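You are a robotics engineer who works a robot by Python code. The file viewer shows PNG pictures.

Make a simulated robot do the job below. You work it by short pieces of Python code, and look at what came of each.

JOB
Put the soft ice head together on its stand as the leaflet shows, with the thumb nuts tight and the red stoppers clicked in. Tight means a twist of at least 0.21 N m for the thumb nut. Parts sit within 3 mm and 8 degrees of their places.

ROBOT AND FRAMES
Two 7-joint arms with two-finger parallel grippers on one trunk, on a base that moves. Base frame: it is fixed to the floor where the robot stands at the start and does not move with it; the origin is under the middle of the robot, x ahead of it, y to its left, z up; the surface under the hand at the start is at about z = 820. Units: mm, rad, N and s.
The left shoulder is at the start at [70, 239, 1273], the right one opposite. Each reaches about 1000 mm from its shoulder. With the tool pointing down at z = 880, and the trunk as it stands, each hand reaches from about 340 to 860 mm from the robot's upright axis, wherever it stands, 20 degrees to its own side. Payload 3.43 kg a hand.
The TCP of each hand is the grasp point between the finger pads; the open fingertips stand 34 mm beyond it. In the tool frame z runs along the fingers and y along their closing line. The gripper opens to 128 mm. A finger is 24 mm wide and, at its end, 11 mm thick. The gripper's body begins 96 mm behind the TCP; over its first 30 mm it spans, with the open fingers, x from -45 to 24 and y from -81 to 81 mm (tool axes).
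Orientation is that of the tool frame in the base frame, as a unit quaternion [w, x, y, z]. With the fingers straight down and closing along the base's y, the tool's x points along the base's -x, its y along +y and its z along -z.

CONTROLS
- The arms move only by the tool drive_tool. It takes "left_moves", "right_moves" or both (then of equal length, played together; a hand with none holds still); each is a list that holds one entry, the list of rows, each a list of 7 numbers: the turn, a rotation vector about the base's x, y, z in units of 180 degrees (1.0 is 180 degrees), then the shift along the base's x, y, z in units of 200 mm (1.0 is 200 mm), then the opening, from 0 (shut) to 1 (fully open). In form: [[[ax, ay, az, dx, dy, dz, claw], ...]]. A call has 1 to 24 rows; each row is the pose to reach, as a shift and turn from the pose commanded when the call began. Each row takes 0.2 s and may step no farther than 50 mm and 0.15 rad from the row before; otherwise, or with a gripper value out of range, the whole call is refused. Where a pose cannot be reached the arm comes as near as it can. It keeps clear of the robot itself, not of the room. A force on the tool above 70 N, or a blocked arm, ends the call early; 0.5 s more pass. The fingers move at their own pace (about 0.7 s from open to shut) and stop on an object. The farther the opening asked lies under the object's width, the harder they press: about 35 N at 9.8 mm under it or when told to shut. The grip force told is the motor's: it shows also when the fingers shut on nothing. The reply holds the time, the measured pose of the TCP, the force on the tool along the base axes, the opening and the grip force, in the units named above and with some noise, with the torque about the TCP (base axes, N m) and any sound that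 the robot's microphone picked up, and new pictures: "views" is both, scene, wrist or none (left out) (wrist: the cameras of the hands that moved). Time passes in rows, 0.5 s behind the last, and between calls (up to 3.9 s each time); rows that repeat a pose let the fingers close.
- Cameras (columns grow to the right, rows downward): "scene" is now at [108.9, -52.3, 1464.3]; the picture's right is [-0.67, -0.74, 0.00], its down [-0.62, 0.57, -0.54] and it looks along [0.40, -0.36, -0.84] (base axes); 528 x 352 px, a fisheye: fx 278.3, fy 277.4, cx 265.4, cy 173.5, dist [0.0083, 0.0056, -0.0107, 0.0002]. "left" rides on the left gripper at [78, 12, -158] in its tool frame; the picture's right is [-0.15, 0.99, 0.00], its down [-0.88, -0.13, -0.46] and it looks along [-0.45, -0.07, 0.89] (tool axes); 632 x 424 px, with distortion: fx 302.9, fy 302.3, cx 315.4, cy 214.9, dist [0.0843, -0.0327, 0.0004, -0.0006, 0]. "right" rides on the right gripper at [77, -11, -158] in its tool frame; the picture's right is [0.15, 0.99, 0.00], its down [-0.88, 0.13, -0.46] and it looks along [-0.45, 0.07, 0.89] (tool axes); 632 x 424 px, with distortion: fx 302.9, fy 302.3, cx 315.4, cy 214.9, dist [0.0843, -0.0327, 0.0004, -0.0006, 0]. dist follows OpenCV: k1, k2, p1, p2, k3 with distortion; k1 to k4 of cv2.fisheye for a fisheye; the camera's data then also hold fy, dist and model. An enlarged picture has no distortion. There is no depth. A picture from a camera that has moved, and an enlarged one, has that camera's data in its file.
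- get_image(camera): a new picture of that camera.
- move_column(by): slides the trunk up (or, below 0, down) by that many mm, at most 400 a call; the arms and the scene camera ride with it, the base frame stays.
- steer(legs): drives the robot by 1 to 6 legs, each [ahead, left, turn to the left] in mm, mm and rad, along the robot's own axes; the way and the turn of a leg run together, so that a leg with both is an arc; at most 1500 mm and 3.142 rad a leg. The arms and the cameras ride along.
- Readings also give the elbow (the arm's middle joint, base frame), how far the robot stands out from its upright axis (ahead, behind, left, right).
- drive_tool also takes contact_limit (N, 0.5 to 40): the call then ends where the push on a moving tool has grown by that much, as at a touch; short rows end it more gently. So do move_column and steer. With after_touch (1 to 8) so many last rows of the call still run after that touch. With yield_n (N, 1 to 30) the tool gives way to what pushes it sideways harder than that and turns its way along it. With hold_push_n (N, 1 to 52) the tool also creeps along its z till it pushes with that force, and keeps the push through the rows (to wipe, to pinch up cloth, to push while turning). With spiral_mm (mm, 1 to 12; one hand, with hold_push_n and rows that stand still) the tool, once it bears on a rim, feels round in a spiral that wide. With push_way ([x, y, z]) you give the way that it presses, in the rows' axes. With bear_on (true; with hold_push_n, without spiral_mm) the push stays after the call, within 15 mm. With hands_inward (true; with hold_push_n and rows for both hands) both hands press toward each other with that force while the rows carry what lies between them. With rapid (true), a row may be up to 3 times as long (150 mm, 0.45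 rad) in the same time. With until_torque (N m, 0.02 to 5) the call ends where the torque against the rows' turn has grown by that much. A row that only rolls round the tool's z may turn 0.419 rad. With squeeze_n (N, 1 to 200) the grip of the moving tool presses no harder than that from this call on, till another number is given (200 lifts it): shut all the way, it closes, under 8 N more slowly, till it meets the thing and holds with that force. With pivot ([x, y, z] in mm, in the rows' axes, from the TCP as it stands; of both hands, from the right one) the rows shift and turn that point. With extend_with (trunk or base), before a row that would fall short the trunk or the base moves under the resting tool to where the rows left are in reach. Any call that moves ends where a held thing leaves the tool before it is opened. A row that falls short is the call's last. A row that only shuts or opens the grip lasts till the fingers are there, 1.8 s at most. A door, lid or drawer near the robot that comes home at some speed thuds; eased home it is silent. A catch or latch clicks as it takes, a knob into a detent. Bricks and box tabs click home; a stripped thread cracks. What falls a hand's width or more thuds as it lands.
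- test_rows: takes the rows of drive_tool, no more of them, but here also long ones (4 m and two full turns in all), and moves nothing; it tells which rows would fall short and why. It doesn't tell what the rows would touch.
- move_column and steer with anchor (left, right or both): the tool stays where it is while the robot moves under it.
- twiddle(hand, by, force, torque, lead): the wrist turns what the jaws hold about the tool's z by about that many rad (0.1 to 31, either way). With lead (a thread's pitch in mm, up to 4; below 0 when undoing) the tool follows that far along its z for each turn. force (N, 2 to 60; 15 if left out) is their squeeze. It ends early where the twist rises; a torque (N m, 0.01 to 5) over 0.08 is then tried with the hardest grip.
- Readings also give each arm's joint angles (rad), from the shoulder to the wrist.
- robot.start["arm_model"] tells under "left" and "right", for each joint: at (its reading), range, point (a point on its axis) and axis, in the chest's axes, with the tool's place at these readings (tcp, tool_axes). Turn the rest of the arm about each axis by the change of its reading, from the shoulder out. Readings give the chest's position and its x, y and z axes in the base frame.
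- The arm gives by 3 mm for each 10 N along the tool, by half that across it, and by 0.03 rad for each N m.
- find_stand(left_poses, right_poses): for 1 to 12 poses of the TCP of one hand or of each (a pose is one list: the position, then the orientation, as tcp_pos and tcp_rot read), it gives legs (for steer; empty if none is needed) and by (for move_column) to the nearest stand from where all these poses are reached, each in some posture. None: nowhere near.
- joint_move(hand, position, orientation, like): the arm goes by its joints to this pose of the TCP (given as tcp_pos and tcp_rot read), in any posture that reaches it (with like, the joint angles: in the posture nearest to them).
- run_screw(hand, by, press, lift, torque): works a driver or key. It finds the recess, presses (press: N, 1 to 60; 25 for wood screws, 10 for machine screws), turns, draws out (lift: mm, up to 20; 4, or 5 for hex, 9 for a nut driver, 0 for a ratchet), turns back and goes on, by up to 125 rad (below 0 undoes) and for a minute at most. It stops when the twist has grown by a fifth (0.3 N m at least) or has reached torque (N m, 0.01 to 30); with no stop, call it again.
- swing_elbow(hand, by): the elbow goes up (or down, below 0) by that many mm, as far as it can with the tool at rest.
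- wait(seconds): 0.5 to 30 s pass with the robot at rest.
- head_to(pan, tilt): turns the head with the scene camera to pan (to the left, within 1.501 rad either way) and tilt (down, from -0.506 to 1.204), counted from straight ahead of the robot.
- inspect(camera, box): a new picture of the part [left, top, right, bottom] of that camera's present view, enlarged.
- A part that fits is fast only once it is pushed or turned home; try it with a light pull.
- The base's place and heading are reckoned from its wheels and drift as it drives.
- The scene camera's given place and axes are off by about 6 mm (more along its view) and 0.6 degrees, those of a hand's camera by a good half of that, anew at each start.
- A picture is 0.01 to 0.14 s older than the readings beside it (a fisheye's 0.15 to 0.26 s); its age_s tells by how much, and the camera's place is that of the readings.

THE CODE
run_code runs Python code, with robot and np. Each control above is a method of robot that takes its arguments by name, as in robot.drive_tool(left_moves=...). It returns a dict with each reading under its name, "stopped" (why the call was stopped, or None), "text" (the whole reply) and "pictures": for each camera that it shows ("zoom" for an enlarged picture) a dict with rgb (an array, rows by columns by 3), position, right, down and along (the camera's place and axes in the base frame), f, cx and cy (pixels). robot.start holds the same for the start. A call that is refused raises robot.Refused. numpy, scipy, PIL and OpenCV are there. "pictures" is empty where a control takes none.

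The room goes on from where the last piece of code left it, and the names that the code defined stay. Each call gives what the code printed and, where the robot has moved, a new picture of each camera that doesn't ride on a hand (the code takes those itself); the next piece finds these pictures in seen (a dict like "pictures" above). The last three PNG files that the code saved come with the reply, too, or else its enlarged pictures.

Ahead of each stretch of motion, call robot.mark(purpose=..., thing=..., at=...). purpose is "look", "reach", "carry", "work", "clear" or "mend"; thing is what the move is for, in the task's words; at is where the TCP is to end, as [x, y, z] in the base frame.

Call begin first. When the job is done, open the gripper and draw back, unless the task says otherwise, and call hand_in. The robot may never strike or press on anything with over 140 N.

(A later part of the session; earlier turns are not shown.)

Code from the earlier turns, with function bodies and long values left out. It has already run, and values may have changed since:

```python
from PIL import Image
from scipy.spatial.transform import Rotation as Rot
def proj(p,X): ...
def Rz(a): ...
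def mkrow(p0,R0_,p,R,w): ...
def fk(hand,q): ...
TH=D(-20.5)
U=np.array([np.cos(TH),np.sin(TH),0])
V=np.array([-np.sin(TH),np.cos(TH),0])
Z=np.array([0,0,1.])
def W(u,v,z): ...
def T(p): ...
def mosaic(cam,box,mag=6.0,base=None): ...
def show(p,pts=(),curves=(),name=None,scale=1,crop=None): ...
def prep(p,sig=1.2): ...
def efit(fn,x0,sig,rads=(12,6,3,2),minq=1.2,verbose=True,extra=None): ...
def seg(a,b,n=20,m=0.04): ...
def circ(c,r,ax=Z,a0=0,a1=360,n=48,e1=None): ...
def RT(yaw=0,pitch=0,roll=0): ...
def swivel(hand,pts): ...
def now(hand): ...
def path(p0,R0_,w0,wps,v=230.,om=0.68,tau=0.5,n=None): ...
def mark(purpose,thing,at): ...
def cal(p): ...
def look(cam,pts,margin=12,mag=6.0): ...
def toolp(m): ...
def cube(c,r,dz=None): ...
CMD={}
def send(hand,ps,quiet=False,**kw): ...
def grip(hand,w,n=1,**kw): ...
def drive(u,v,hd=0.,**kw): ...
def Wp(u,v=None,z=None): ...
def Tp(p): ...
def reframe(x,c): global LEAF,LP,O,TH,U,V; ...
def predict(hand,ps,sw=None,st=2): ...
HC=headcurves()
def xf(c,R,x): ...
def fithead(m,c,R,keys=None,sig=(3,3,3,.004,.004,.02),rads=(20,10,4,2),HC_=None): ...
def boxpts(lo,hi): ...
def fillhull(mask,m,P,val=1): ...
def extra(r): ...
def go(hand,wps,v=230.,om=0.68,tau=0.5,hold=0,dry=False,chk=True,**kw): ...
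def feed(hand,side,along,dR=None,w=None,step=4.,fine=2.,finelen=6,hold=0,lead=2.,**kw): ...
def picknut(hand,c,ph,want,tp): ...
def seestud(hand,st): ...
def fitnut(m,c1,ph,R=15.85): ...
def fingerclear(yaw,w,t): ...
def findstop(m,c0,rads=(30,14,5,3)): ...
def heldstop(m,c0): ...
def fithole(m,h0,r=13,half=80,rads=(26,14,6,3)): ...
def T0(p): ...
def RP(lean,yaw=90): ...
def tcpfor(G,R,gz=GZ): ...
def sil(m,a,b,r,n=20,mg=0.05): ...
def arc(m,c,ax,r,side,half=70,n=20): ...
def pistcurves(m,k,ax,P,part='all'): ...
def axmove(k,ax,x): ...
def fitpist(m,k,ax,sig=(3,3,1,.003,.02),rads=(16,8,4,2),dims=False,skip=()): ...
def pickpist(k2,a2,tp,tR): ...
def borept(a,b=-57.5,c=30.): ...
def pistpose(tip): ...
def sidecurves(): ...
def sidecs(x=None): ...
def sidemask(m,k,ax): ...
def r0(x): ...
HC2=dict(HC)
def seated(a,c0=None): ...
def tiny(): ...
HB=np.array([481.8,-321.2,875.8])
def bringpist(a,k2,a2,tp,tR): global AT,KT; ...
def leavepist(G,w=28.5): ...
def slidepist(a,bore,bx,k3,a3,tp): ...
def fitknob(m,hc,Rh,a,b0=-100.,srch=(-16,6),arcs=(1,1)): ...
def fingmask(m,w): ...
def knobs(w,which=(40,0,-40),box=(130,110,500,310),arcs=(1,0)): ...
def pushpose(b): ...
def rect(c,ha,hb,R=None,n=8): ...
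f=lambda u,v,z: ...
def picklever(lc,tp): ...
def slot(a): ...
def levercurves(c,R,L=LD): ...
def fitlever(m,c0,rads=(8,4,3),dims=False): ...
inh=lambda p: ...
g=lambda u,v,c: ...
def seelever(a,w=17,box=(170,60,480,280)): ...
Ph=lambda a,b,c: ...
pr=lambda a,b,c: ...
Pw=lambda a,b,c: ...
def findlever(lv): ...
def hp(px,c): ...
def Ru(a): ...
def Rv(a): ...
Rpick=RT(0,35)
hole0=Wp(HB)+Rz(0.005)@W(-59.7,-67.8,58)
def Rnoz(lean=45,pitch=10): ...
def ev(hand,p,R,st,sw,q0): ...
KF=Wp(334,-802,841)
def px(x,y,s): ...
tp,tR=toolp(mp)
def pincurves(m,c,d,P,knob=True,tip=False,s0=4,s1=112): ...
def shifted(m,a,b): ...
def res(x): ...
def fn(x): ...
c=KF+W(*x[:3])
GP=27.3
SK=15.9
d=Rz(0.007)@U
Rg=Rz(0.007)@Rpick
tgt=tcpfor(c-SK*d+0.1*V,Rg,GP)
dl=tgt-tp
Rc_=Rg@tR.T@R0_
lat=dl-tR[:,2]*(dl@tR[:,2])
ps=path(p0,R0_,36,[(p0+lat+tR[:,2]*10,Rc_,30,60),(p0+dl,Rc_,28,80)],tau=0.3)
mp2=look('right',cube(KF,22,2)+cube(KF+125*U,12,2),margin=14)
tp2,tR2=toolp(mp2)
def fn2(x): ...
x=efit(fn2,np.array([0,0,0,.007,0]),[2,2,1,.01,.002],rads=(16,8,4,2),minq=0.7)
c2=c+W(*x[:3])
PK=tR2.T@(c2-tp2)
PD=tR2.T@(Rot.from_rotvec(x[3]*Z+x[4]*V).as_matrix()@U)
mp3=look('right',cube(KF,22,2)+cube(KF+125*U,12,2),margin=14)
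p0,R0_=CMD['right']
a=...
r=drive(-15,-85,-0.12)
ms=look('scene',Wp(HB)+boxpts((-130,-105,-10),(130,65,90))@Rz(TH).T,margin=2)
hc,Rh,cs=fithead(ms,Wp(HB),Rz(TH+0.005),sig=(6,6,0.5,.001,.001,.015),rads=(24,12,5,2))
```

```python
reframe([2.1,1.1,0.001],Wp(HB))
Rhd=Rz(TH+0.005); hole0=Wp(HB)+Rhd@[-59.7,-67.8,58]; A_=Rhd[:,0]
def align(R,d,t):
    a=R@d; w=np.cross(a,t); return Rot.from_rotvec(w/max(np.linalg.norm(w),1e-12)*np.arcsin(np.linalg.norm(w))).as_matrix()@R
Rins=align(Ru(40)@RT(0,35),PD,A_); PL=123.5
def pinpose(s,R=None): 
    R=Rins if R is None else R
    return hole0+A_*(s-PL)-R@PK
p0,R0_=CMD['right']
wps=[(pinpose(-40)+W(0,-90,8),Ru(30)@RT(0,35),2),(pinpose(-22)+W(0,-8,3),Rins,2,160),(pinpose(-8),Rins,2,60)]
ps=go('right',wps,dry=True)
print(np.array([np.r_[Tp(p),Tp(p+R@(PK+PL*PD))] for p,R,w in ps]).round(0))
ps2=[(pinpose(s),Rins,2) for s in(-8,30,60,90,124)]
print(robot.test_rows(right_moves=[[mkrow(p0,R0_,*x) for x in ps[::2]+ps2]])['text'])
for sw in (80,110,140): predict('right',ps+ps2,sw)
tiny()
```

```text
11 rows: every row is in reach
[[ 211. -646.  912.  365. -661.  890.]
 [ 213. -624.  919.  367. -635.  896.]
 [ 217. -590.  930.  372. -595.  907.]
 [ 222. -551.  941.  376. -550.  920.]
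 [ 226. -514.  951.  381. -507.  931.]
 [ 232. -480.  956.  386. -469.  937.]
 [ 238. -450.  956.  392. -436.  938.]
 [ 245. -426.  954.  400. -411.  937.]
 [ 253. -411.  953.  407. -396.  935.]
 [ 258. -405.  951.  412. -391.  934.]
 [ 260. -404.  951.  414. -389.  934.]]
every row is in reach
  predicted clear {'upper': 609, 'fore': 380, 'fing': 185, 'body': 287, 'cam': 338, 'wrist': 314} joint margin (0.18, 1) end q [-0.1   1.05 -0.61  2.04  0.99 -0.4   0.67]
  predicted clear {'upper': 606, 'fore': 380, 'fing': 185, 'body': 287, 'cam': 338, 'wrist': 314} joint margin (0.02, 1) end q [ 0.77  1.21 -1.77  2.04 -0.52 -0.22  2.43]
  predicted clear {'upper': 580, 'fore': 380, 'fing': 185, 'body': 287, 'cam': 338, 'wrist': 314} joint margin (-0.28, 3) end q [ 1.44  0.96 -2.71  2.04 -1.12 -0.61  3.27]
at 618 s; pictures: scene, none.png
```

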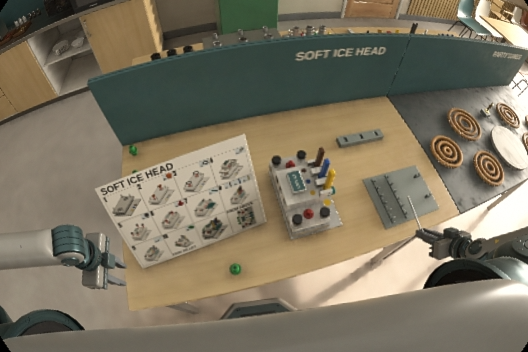

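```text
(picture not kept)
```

```python
mark('carry','pin',pinpose(123.5))
r=go('right',wps)
q=np.array(r['right_joint angles']); print('swivel',np.rad2deg(swivel('right',fk('right',q)[2])))
mw=cal(mosaic('right',[170,60,480,290])); tp,tR=toolp(mw)
cs=pincurves(mw,tp+tR@PK,tR@PD,dict(r=3.05,kr=7.95,kl=22.3),s0=25,s1=118)+[circ(tp+tR@(PK+118*PD),3,tR@PD),circ(hole0,3.5,A_)]
show(mw,curves=cs+[Wp(HB)+v@Rhd.T for v in HC.values()],name='m.png',scale=0.7)
ms=look('scene',cube(hole0-20*A_,30,1)+cube(tp+tR@PK,20,1),margin=2)
show(ms,curves=pincurves(ms,tp+tR@PK,tR@PD,dict(r=3.05,kr=7.95,kl=22.3),s0=25,s1=118)+[circ(hole0,3.5,A_)],name='z.png',scale=1.5)
print(list(HC), list(HC2))
```

```text
right t=620.6 tcp [ 260.8 -406.3  949.4] F [ 0.  -0.3 -0.4] M [0.02 0.01 0.02] w 14.6 g 34.3
   at [ 259.1 -405.7  950.7] off [-1.1 -1.5 -0.4] rot mrad [ 2.  -1.1 -0.2] q [ 0.63  1.35 -1.92  2.19 -1.13 -0.4   2.83]
swivel 127.11042939736043
['dot0', 'dot1', 'dot2', 'h-1-1', 'h-11', 'end-1', 'lab-1', 'h1-1', 'h11', 'end1', 'lab1', 'labf', 'labb', 'g0f', 'g0b', 'g0-', 'g0+', 'g1f', 'g1b', 'g1-', 'g1+', 'g2f', 'g2b', 'g2-', 'g2+', 'g3f', 'g3b', 'g3-', 'g3+'] ['dot0', 'dot1', 'dot2', 'h-1-1', 'h-11', 'end-1', 'lab-1', 'h1-1', 'h11', 'end1', 'lab1', 'labf', 'labb', 'g0f', 'g0b', 'g0-', 'g0+', 'g1f', 'g1b', 'g1-', 'g1+', 'g2f', 'g2b', 'g2-', 'g2+', 'g3f', 'g3b', 'g3-', 'g3+', 'side0', 'side1', 'side2', 'side3', 'lugf-1', 'lugg-1', 'lugf1', 'lugg1', 'bodyf']
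at 621 s; pictures: scene, m.png, z.png
```

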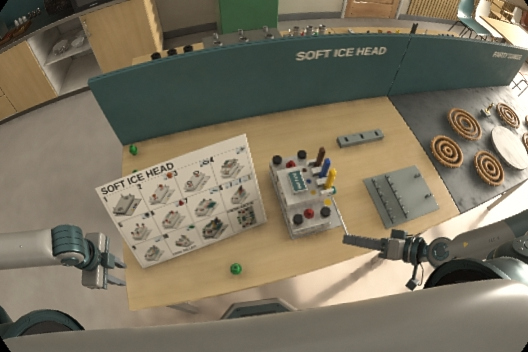

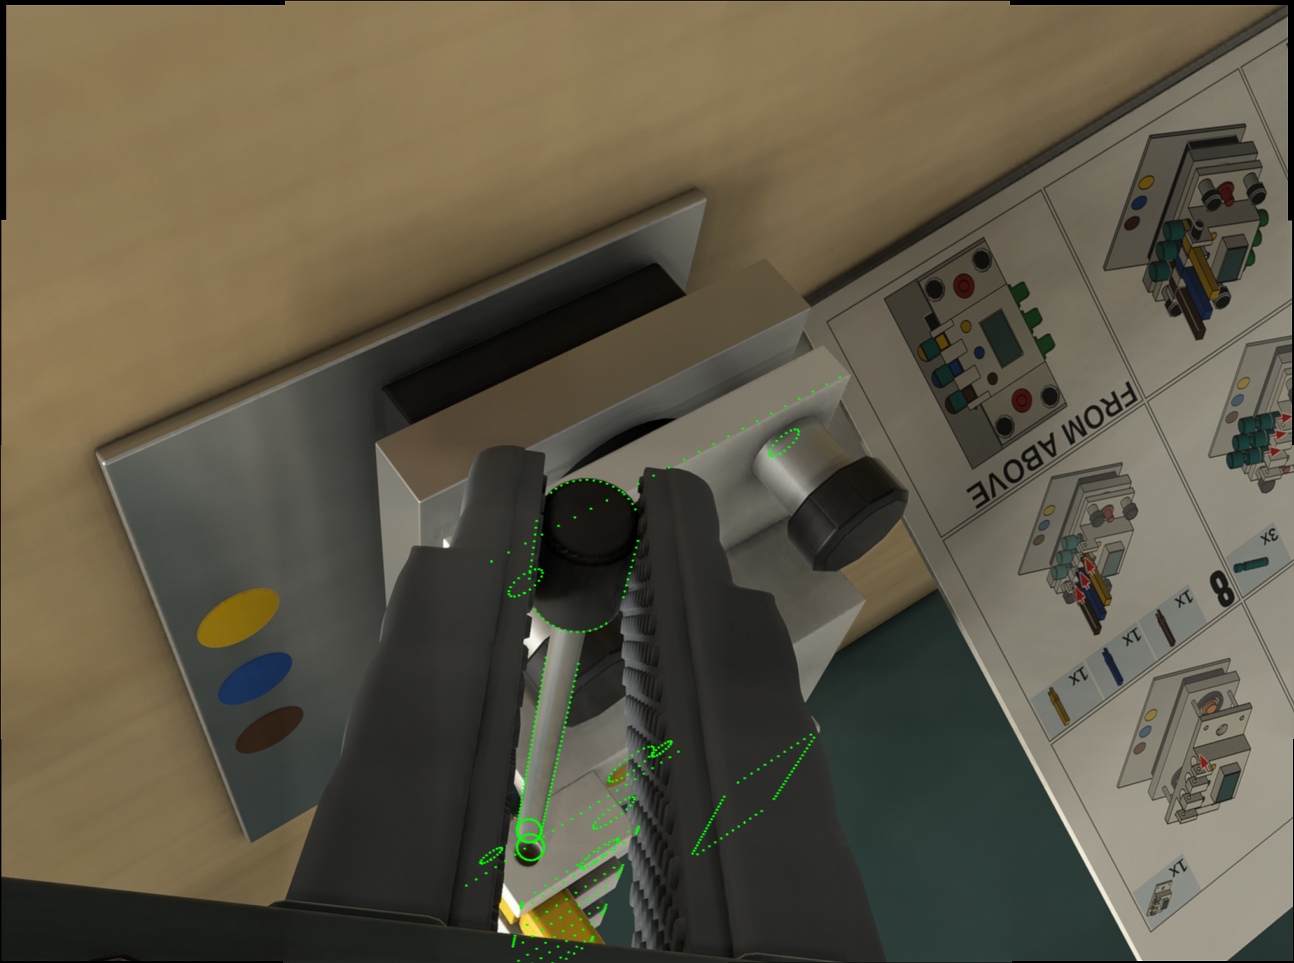

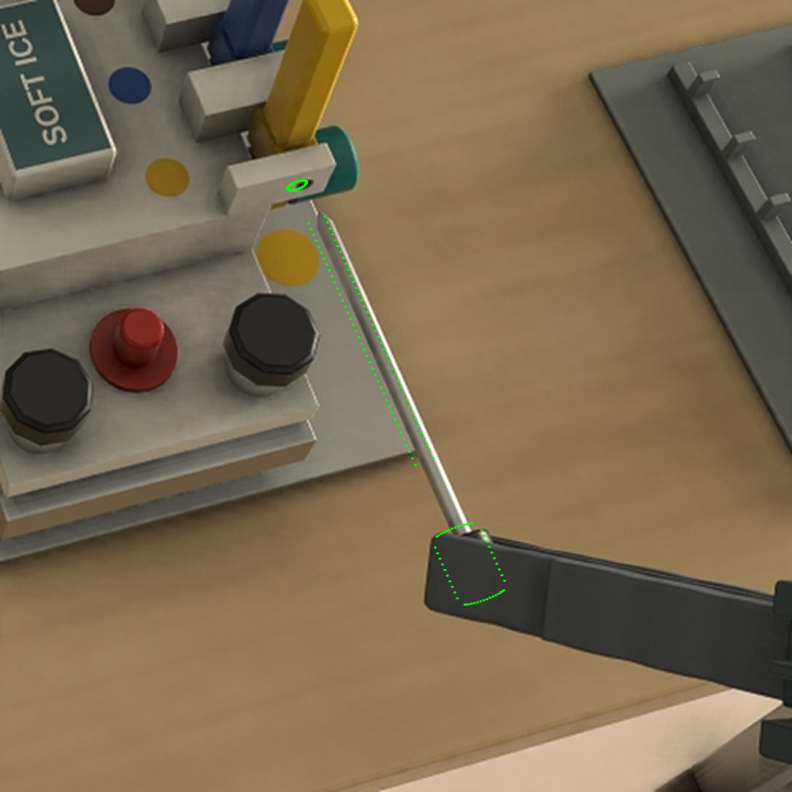

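```python
mz=look('right',cube(hole0,16,1),margin=3); tp,tR=toolp(mz); print(mz['rgb'].shape)
a=show(mz,scale=3.5); Image.fromarray(np.clip(255*(a/255.)**0.7,0,255).astype(np.uint8)).save('m.png')
print({k:(v[0].round(1),v[-1].round(1)) for k,v in HC2.items() if k in('side0','side1','side2','side3','lugf-1','lugg-1','bodyf','g0f','g0b','g0-','g0+','end-1')})
```

```text
(421, 632, 3)
{'end-1': (array([-124.5,  -53. ,   12. ]), array([-124.5,   55. ,   12. ])), 'g0f': (array([-57.9, -77.3,  68.6]), array([-52.5, -77.3,  68.6])), 'g0b': (array([-57.9, -40.1,  68.6]), array([-52.5, -40.1,  68.6])), 'g0-': (array([-59.7, -73.6,  68.6]), array([-59.7, -43.8,  68.6])), 'g0+': (array([-50.7, -73.6,  68.6]), array([-50.7, -43.8,  68.6])), 'side0': (array([-119.7,  -57.7,    0. ]), array([119.7, -57.7,   0. ])), 'side1': (array([-119.7,  -57.7,   12. ]), array([119.7, -57.7,  12. ])), 'side2': (array([-124.7,  -57.7,    1.2]), array([-124.7,  -57.7,   10.8])), 'side3': (array([124.7, -57.7,   1.2]), array([124.7, -57.7,  10.8])), 'lugf-1': (array([-11. , -77.3,  50.3]), array([-11. , -77.3,  66. ])), 'lugg-1': (array([-59.5, -77.3,  50.3]), array([-59.5, -77.3,  66. ])), 'bodyf': (array([ -8.3, -57.5,  48.3]), array([  8.3, -57.5,  48.3]))}
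at 621 s; pictures: none, as the robot has not moved
```

View m.png

```text
The path m.png is not an absolute path, it should start with `/`. Maybe you meant /m.png?
```

```python
uv=proj(mz,hole0); print(uv)
a=show(mz,scale=4,crop=(int(uv[0]*4-450),int(uv[1]*4-500),int(uv[0]*4+550),int(uv[1]*4+400))); Image.fromarray(np.clip(255*(a/255.)**0.7,0,255).astype(np.uint8)).save('hole.png')
```

```text
[312.35 214.04]
at 621 s; pictures: hole.png
```

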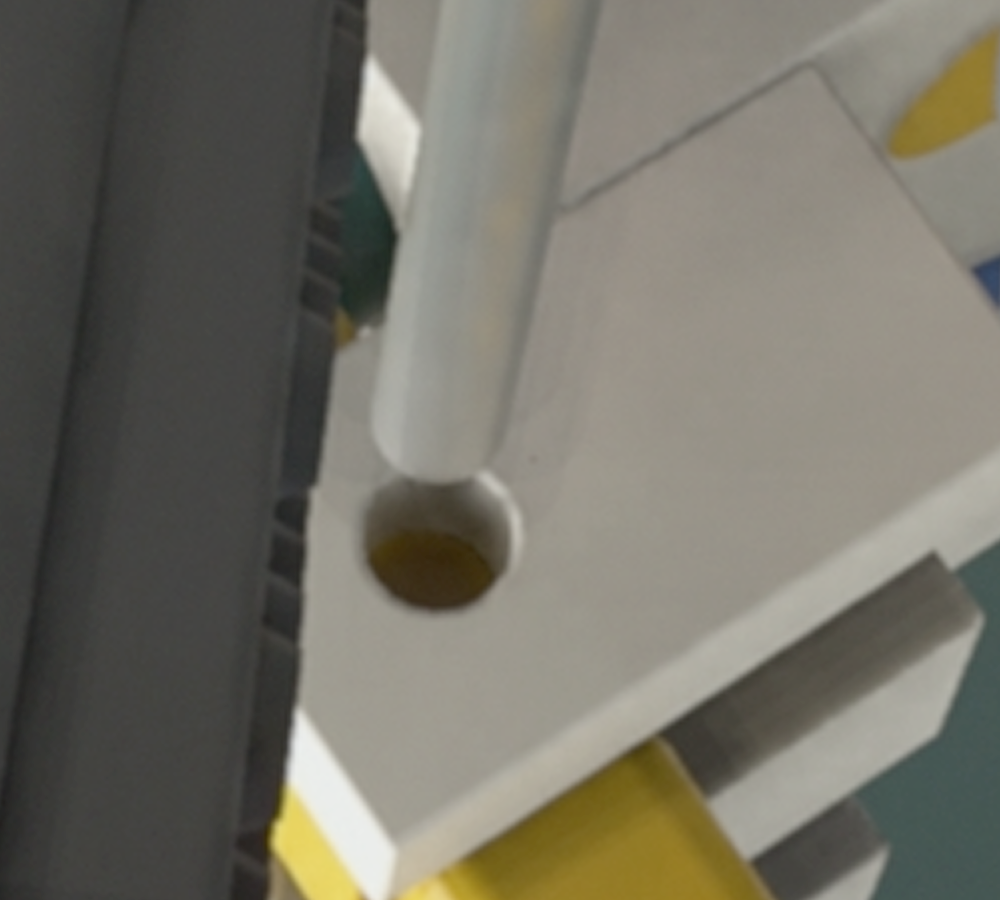

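```python
PP=dict(r=3.03,kr=7.95,kl=22.3)
def seepin(verbose=True,s1=116):
    mz=look('right',cube(hole0,20,1),margin=3); tp,tR=toolp(mz); prep(mz)
    mk=fingmask(mz,13).astype(np.uint8); mk[:]=1; fillhull(mk,mz,np.vstack([circ(tp+tR@(PK+s_*PD),3.4,tR@PD) for s_ in(0,119)]),0)
    ms=look('scene',np.vstack([Wp(HB)+boxpts((-130,-85,0),(70,65,70))@Rhd.T,cube(tp+tR@PK,25,1)]),margin=2); prep(ms)
    K=tp+tR@PK; d=tR@PD
    sk=['dot0','dot1','dot2','end-1','lab-1','lab1','labf','labb','g0b','g0-','g0+','g0f','g1b','g1-','g2b','g2-']
    L=lambda a,b,n=12: seg(a,b,n,.08)
    wk=[circ([-59.7,-67.8,58],3.55,[1,0,0],n=30,e1=np.array([0,0,1.])),L([-59.7,-77.3,68.6],[-59.7,-50,68.6],24),L([-59.7,-77.3,61],[-59.7,-77.3,68.6],8),L([-59.7,-40.1,48.3],[-59.7,-40.1,60],12),L([-59.7,-55,48.3],[-59.7,-40.1,48.3],12)]
    def fn(x):
        c,R=xf(Wp(HB),Rhd,[x[0],x[1],x[2],0,0,x[3]]); q=shifted(ms,x[4],x[5]); q['_g1.2']=ms['_g1.2']
        d2=Rot.from_rotvec(x[6]*Z).as_matrix()@d
        o=[(mz,c+k@R.T) for k in wk]+[(q,c+HC[k]@R.T) for k in sk]
        o+=[(q,k) for k in sil(q,K+d2*8,K+d2*s1,3.03,40,0.)]
        P=lambda *a: tp+tR@a
        o+=[(q,L(P(-12,18.3,35.3),P(12,18.3,35.3))),(q,L(P(12,18.3,30),P(12,18.3,-5)))]
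        return o
    x=efit(fn,np.r_[0,-1,1,0,0,0,0.],[3,3,3,.004,3,3,.006],rads=(14,8,4,2),minq=0.7); print(x*[1,1,1,1e3,1,1,1e3],efit.sd.round(2),efit.per)
    c,R=xf(Wp(HB),Rhd,[x[0],x[1],x[2],0,0,x[3]]); o=fn(x)
    print('tip in head',R.T@(K+PL*d-c),'knob',R.T@(K-c),'dir mrad',(R.T@d)[1:]*1e3,'yaw by scene',(R.T@d)[1]*1e3+x[6]*1e3)
    uv=proj(mz,hole0); a=show(mz,curves=[k[1] for k in o if k[0] is mz]+pincurves(mz,K,d,PP,False,s0=60,s1=118)+[circ(K+118*d,3,d)],scale=3,crop=(int(uv[0]*3-350),max(0,int(uv[1]*3-400)),int(uv[0]*3+400),int(uv[1]*3+300))); Image.fromarray(np.clip(255*(a/255.)**0.7,0,255).astype(np.uint8)).save('m.png')
    show(o[-1][0],curves=[k[1] for k in o if k[0] is not mz],pts=[K+PL*d],name='z.png',scale=1.3)
    return c,R,K,d
hc,Rh,K,d=seepin()
```

```text
edges 263 of 414 median px 0.21
[ 1.8  -1.    0.61  1.72 -2.38 -1.69 -7.3 ] [0.43 0.13 0.1  0.   0.23 0.31 0.  ] [(7, 30), (18, 24), (7, 8), (8, 12), (6, 12), (13, 24), (14, 24), (20, 24), (8, 24), (8, 12), (11, 12), (17, 20), (17, 20), (4, 6), (7, 10), (6, 10), (6, 6), (5, 6), (0, 10), (1, 6), (5, 10), (35, 40), (31, 40), (9, 12), (0, 12)]
tip in head [-70.7  -68.17  57.23] knob [-194.2   -67.94   57.09] dir mrad [-1.88  1.08] yaw by scene -9.185040583807734
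at 621 s; pictures: m.png, z.png
```

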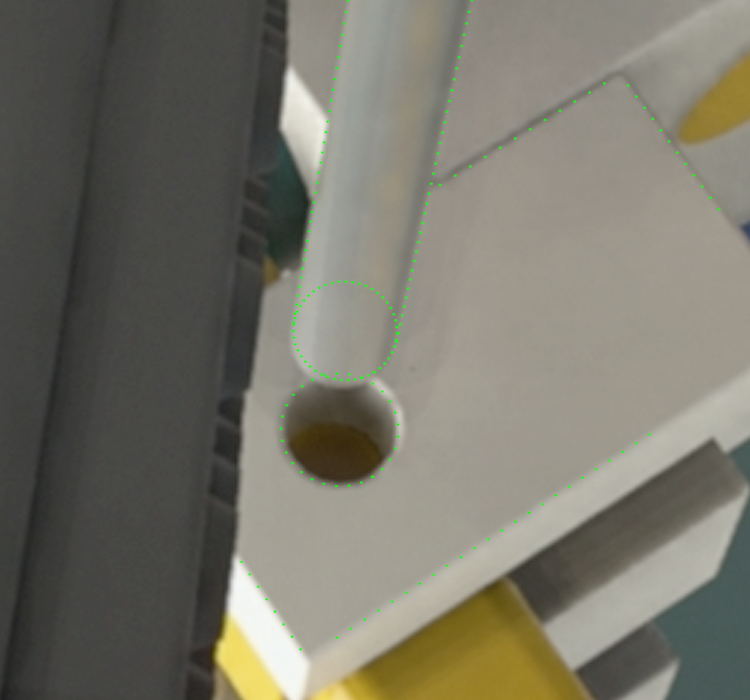

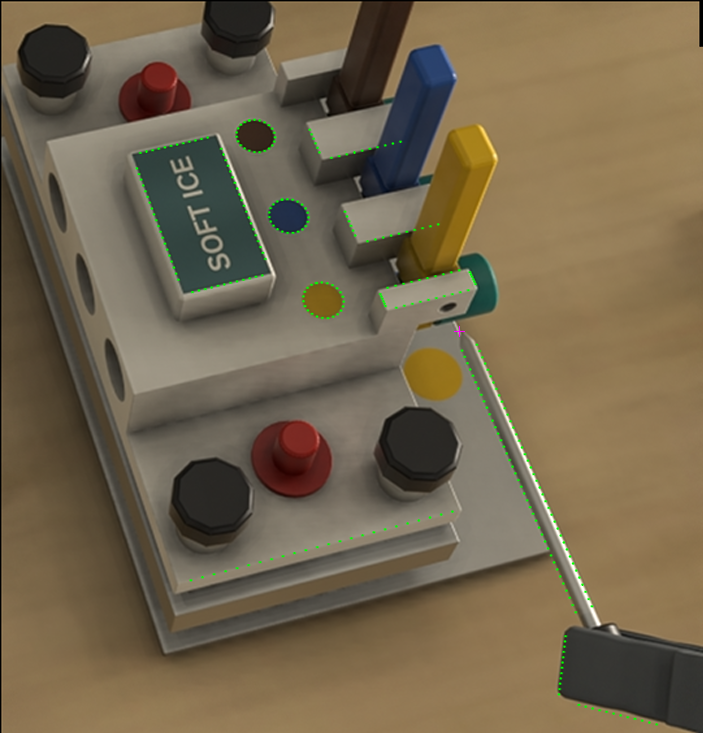

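```python
mark('work','pin',pinpose(123.5))
p0,R0_=CMD['right']
dR=Rz(0.003); tipw=p0+R0_@(PK+PL*PD); R1=dR@R0_; p1=tipw-R1@(PK+PL*PD)+Rh@[0,0.4,0.8]
A_=Rh[:,0]
ps=[(p1+A_*s,R1,2) for s in(2,5,8,11,14,18,22,27,32,37,42,47)]
r=send('right',ps,contact_limit=5); print(r['stopped']); extra(r)
print(T(r['right_ft_force']),r['right_joint angles'])
hc,Rh,K,d=seepin(s1=70)
```

```text
right t=623.4 tcp [ 307.9 -404.8  951.3] F [ 0.6  0.  -1.1] M [-0.03  0.04  0.02] w 14.6 g 35.1
None
["right joints allow a turn about the tool's z of: [3.316, -5.934]"]
[ 0.63  0.02 -1.1 ] [0.712, 1.307, -1.892, 2.15, -0.962, -0.332, 2.749]
edges 292 of 414 median px 0.16
[ 1.31 -1.21  0.29 -3.01 -1.93 -0.99 -2.38] [0.28 0.1  0.08 0.   0.14 0.19 0.  ] [(12, 30), (16, 24), (4, 8), (5, 12), (9, 12), (20, 24), (21, 24), (18, 24), (8, 24), (10, 12), (10, 12), (16, 20), (15, 20), (4, 6), (9, 10), (7, 10), (3, 6), (5, 6), (6, 10), (5, 6), (5, 10), (36, 40), (35, 40), (6, 12), (7, 12)]
tip in head [-22.55 -67.5   58.  ] knob [-146.05  -68.1    57.72] dir mrad [4.85 2.3 ] yaw by scene 2.4642366582349013
at 623 s; pictures: scene, m.png, z.png
```

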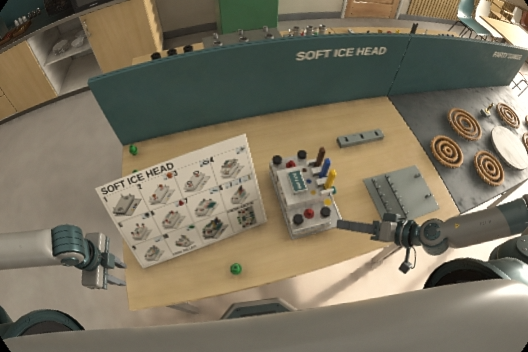

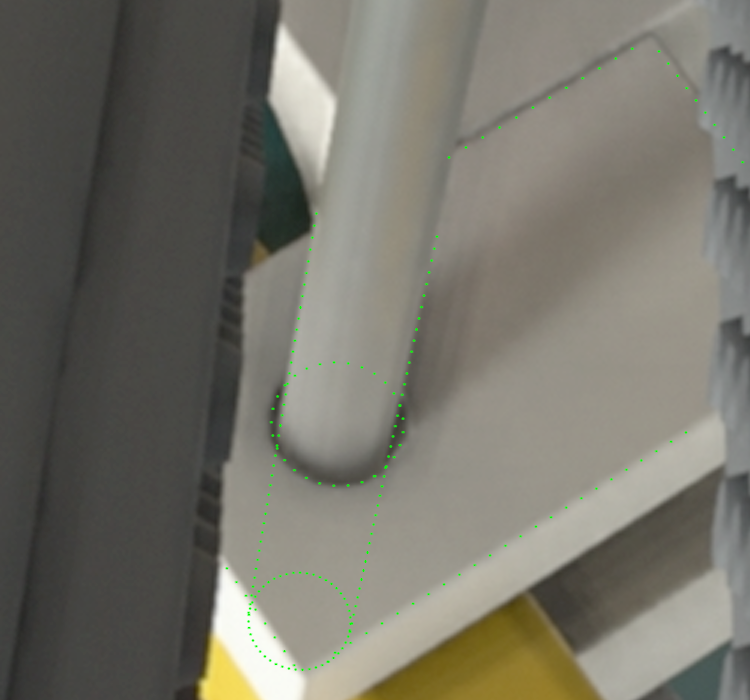

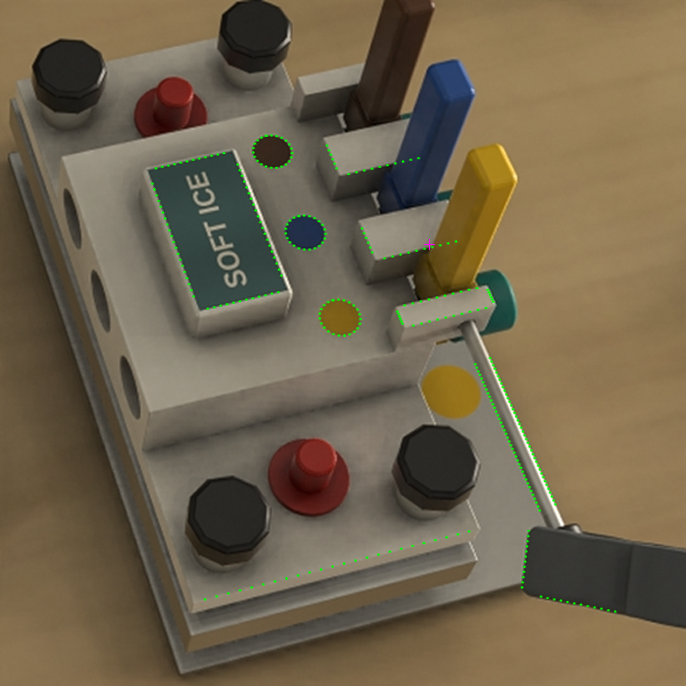

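```python
p0,R0_=CMD['right']; A_=Rz(TH+0.005)[:,0]
ps=[(p0+A_*s+Rh@[0,0.2,0.2],R0_,2) for s in(3,7,12,17,22,27,32,37,42,47,52,57,62,67,72,76,80,83,85,87,89)]
r=send('right',ps,contact_limit=5); print(r['stopped']); extra(r)
print(T(r['right_ft_force']),r['right_joint angles'])
ms=look('scene',Wp(HB)+boxpts((-110,-105,0),(100,65,150))@Rhd.T,margin=2)
show(ms,name='z.png',scale=1.6)
mz=look('right',cube(hole0,25,1),margin=3); a=show(mz,scale=1.2); Image.fromarray(np.clip(255*(a/255.)**0.7,0,255).astype(np.uint8)).save('m.png')
tp,tR=toolp(mz); print('knob',Rh.T@(tp+tR@PK-hc))
```

```text
right t=628.2 tcp [ 391.7 -403.8  951.6] F [-0.7  0.4 -0.1] M [-0.04  0.04  0.02] w 14.6 g 35.0
  NOTE: stopped in row 21 (right hand): the force on the tool changed by as much as was asked; the commanded pose now lies on the row's line, as far along as  {}
stopped in row 21 (right hand): the force on the tool changed by as much as was asked; the commanded pose now lies on the row's line, as far along as the tool got
["right joints allow a turn about the tool's z of: [3.316, -6.109]", "stopped in row 21 (right hand): the force on the tool changed by as much as was asked; the commanded pose now lies on the row's line, as far along as the tool got"]
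[-0.68  0.39 -0.1 ] [0.864, 1.208, -1.883, 2.033, -0.691, -0.237, 2.615]
knob [-62.12 -67.27  57.21]
at 628 s; pictures: scene, z.png, m.png
```

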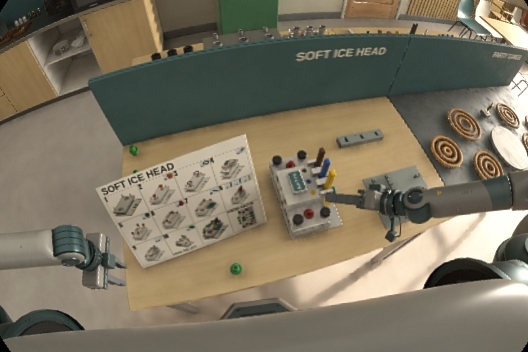

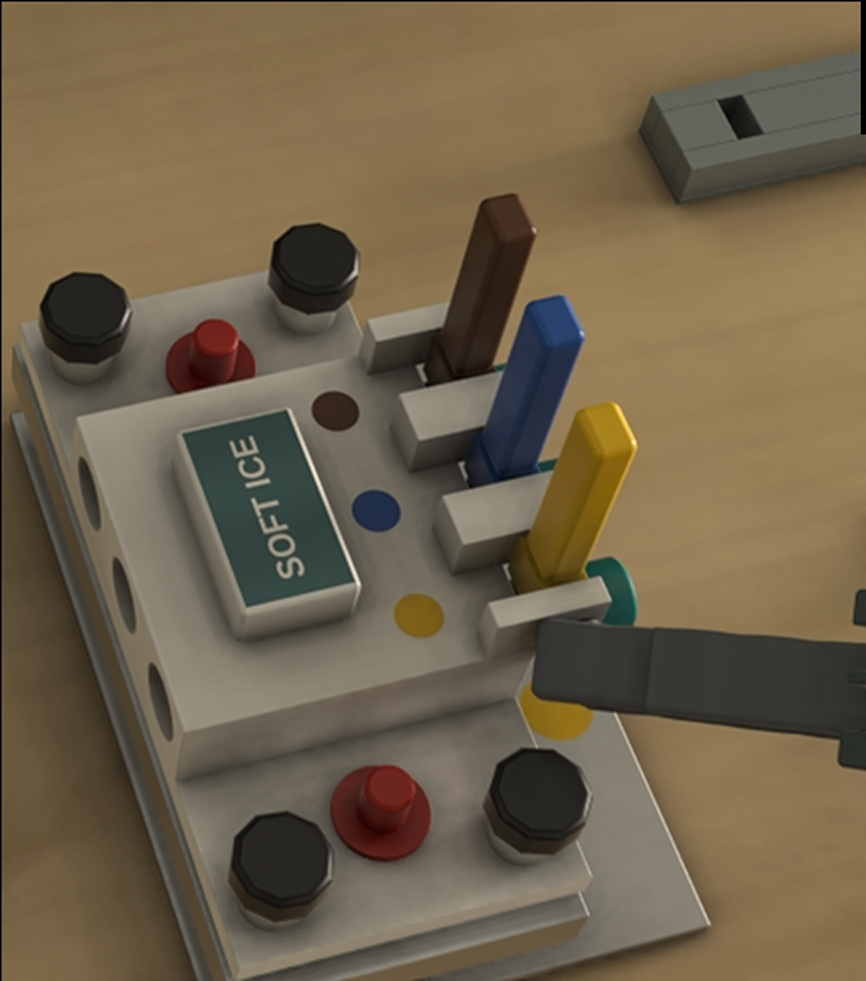

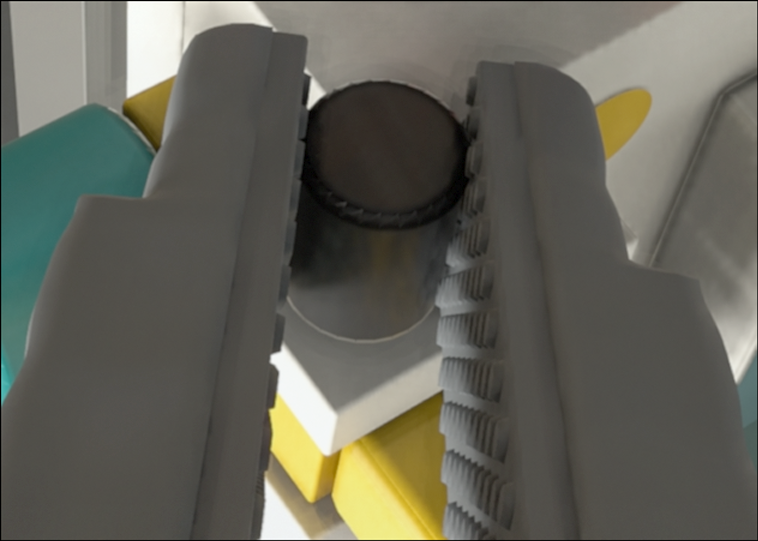

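```python
b0=Tp(now('right')[0])
r=send('right',[(*CMD['right'],2)]*5,hold_push_n=8,push_way=[float(v) for v in A_]); extra(r)
print(T(r['right_ft_force']),T(r['right_mean force']),b0,Tp(now('right')[0]))
ms=look('scene',cube(hole0,35,1),margin=2)
mz=look('right',cube(hole0,25,1),margin=3); a=show(mz,scale=1.2); Image.fromarray(np.clip(255*(a/255.)**0.7,0,255).astype(np.uint8)).save('m.png')
show(ms,name='z.png',scale=3)
tp,tR=toolp(mz); print('knob',Rh.T@(tp+tR@PK-hc))
```

```text
right t=629.4 tcp [ 391.9 -404.   951.7] F [-8.8 -0.7  0.1] M [-0.08  0.    0.04] w 14.6 g 34.9
["right joints allow a turn about the tool's z of: [3.316, -6.109]"]
[-8.8  -0.72  0.1 ] [-6.23 -0.58  0.  ] [ 390.44 -404.12  950.54] [ 390.42 -404.3   951.24]
knob [-62.18 -67.35  57.93]
at 629 s; pictures: scene, m.png, z.png
```

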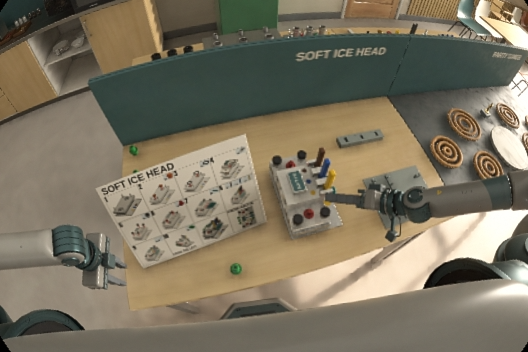

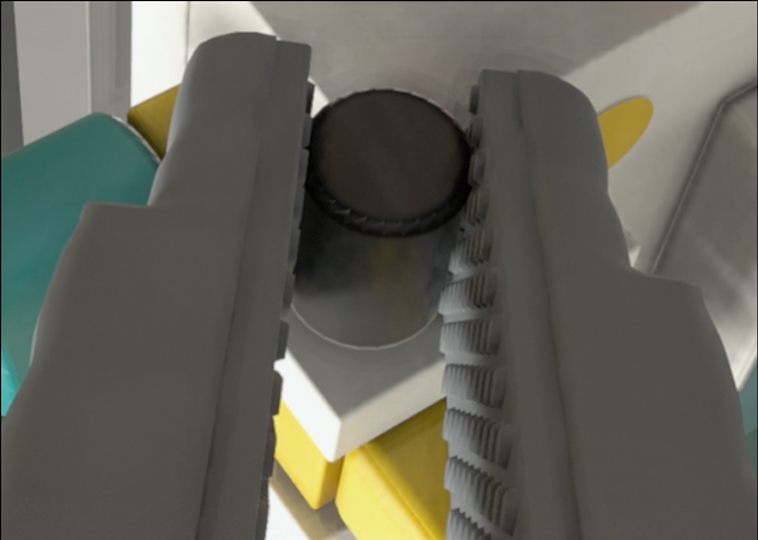

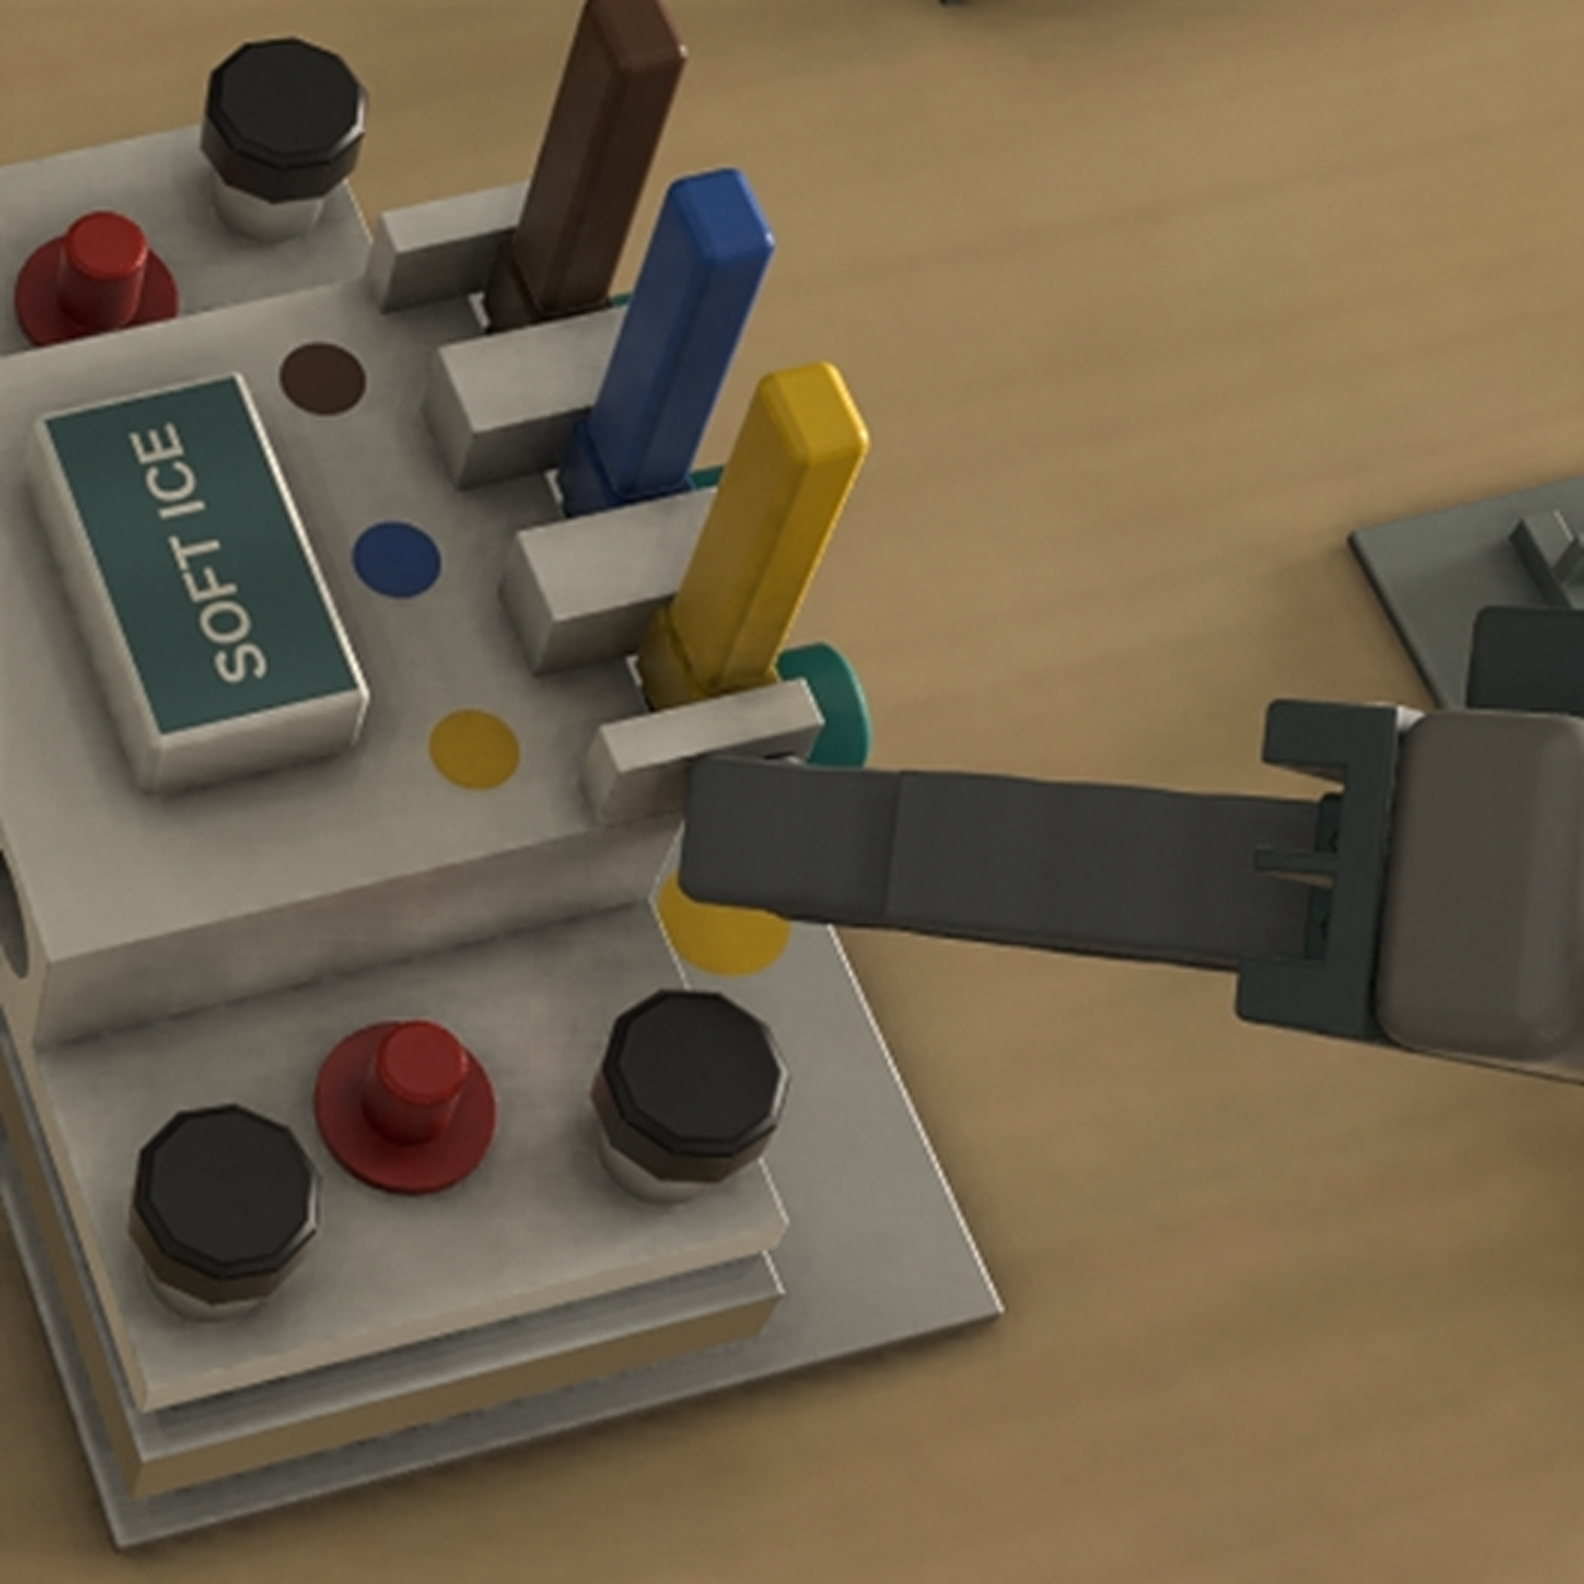

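```python
p0,R0_=CMD['right']
mark('clear','pin',p0-40*R0_[:,2])
send('right',[(p0,R0_,26)]*2+path(p0,R0_,26,[(p0-40*R0_[:,2],R0_,26,90)],tau=0.3))
ms=look('scene',cube(hole0,35,1),margin=2); prep(ms)
hc2,Rh2,cs=fithead(ms,Wp(HB),Rhd,keys=['dot0','dot1','dot2','lab-1','lab1','labf','labb','g0b','g0-','g0+','g0f','g1b','g1-','g2b','g2-'],sig=(3,3,0.3,.001,.001,.004),rads=(14,6,3))
def fnk(x):
    K=hc2+Rh2@[-59.7+x[0],-67.8+x[1],58]; return [(ms,k) for k in pincurves(ms,K,Rh2[:,0],dict(PP,kl=22))[2:]]
x=efit(fnk,np.zeros(2),[3,.5],rads=(10,5,3),minq=0.7); print(x,efit.per)
uv=proj(ms,hole0)*5
show(ms,curves=cs+[k[1] for k in fnk(x)],name='z.png',scale=5,crop=(int(uv[0]-400),int(uv[1]-350),int(uv[0]+400),int(uv[1]+350)))
mz=look('right',cube(hole0,30,1),margin=3); a=show(mz,scale=1.2); Image.fromarray(np.clip(255*(a/255.)**0.7,0,255).astype(np.uint8)).save('m.png')
```

```text
right t=632.1 tcp [ 373.1 -425.1  976.3] F [-0.9  0.1  0. ] M [-0.01  0.02  0.02] w 25.7 g 0.0
edges 163 of 200 median px 0.20
head [ 481.8  -323.83  875.75] yaw 0.23 tilt mrad [-0.   -0.51] sd [0.18 0.13 0.29 0.97 0.96 1.63]
edges 21 of 50 median px 0.75
[0.43 0.32] [(10, 10), (3, 10), (3, 14), (5, 16)]
at 632 s; pictures: scene, z.png, m.png
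```

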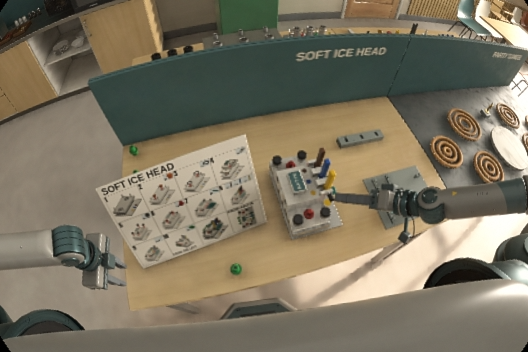

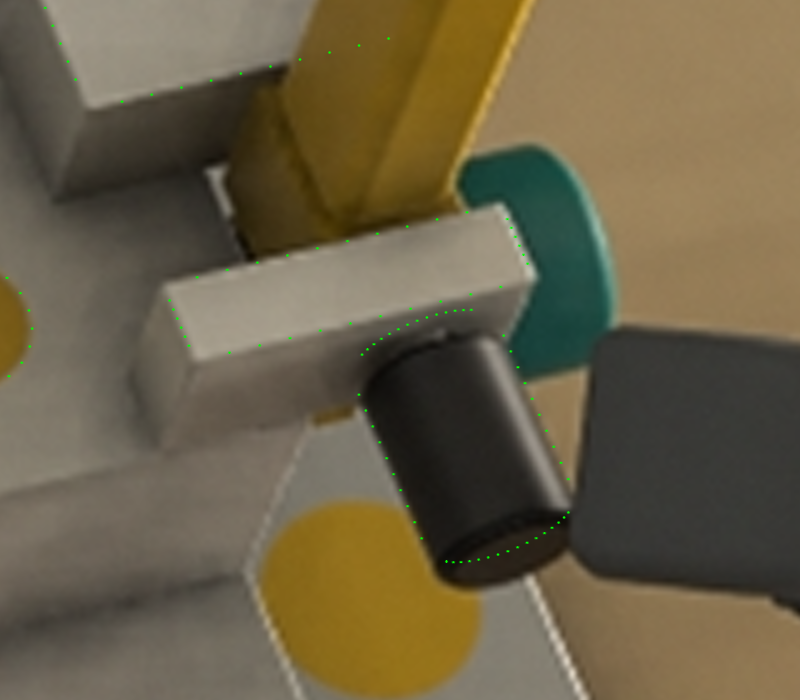

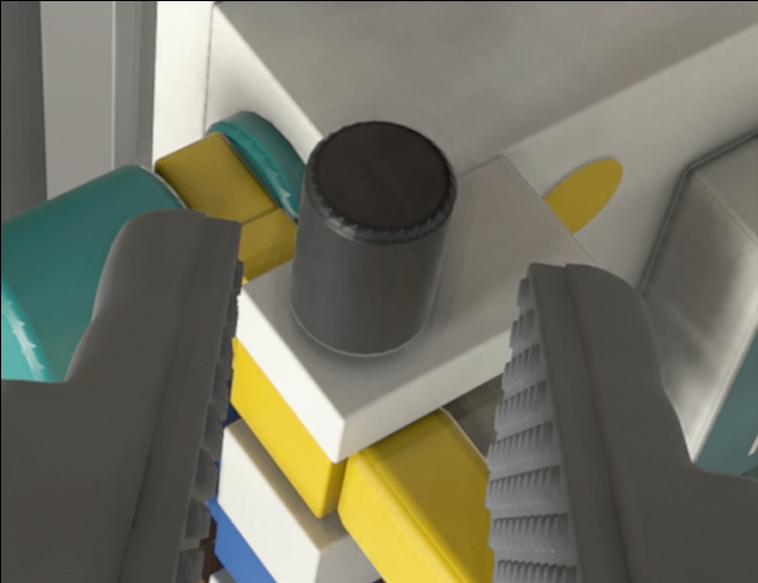

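```python
pe=p0.copy(); nn=R0_@np.array([PD[2],0,-PD[0]]); print(T(nn))
pre=pe-30*A_-3*nn
mark('work','pin',pre+8*A_)
pc=CMD['right'][0]
ps=path(pc,R0_,26,[(pre-14*nn-1*A_,R0_,0,45),(pre,R0_,0,40)],tau=0.3)
r=send('right',ps+[ps[-1]])
ms=look('scene',cube(hole0,35,1),margin=2); uv=proj(ms,hole0)*4
a=show(ms,scale=4,crop=(int(uv[0]-300),int(uv[1]-250),int(uv[0]+400),int(uv[1]+550)))
Image.fromarray(a).save('z.png')
mz=look('right',cube(hole0-20*A_,25,1),margin=3); a=show(mz,scale=1.0); Image.fromarray(np.clip(255*(a/255.)**0.7,0,255).astype(np.uint8)).save('m.png')
```

```text
[-0.    0.64 -0.77]
right t=633.7 tcp [ 366.1 -406.2  954.4] F [-0.   0.3  0.7] M [ 0.03  0.04 -0.02] w 0.0 g 27.4
at 634 s; pictures: scene, z.png, m.png
```

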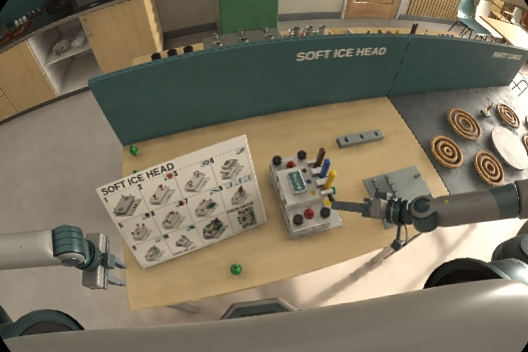

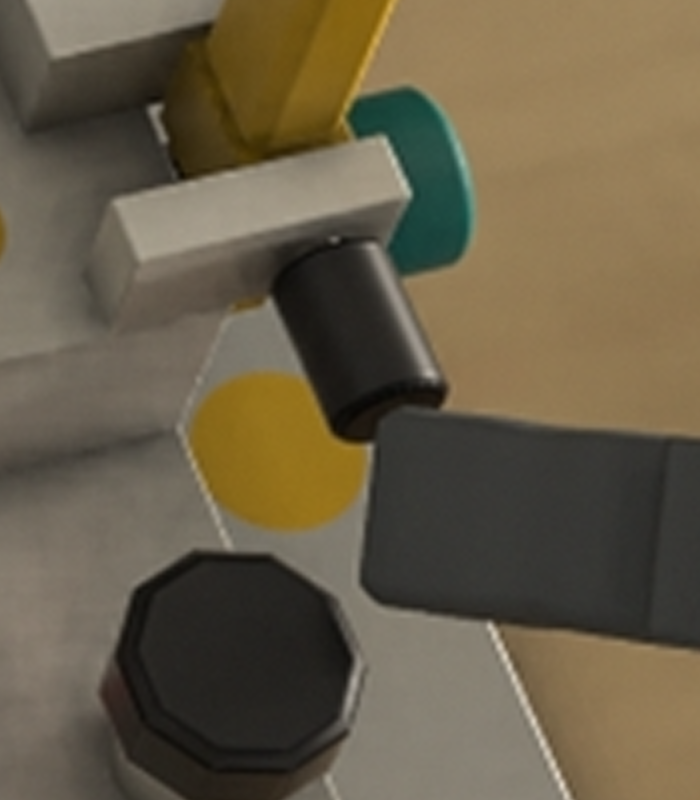

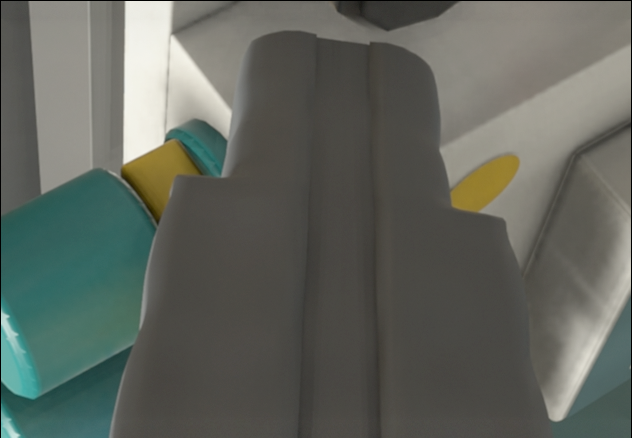

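```python
b0=Tp(now('right')[0])
r=send('right',[(*CMD['right'],0)]*7,hold_push_n=8,push_way=[float(v) for v in A_]); extra(r)
print(T(r['right_ft_force']),T(r['right_mean force']),b0,Tp(now('right')[0]))
ms=look('scene',cube(hole0,35,1),margin=2); uv=proj(ms,hole0)*4
a=show(ms,scale=4,crop=(int(uv[0]-300),int(uv[1]-250),int(uv[0]+400),int(uv[1]+550)))
Image.fromarray(a).save('z.png')
```

```text
right t=635.4 tcp [ 369.7 -405.3  953. ] F [-9.5 -0.2 -0.1] M [0.   0.17 0.11] w 0.0 g 27.7
["right joints allow a turn about the tool's z of: [3.316, -6.109]"]
[-9.52 -0.24 -0.1 ] [-5.32 -0.11 -0.14] [ 364.76 -405.54  954.31] [ 370.03 -406.24  953.56]
at 635 s; pictures: scene, z.png
```

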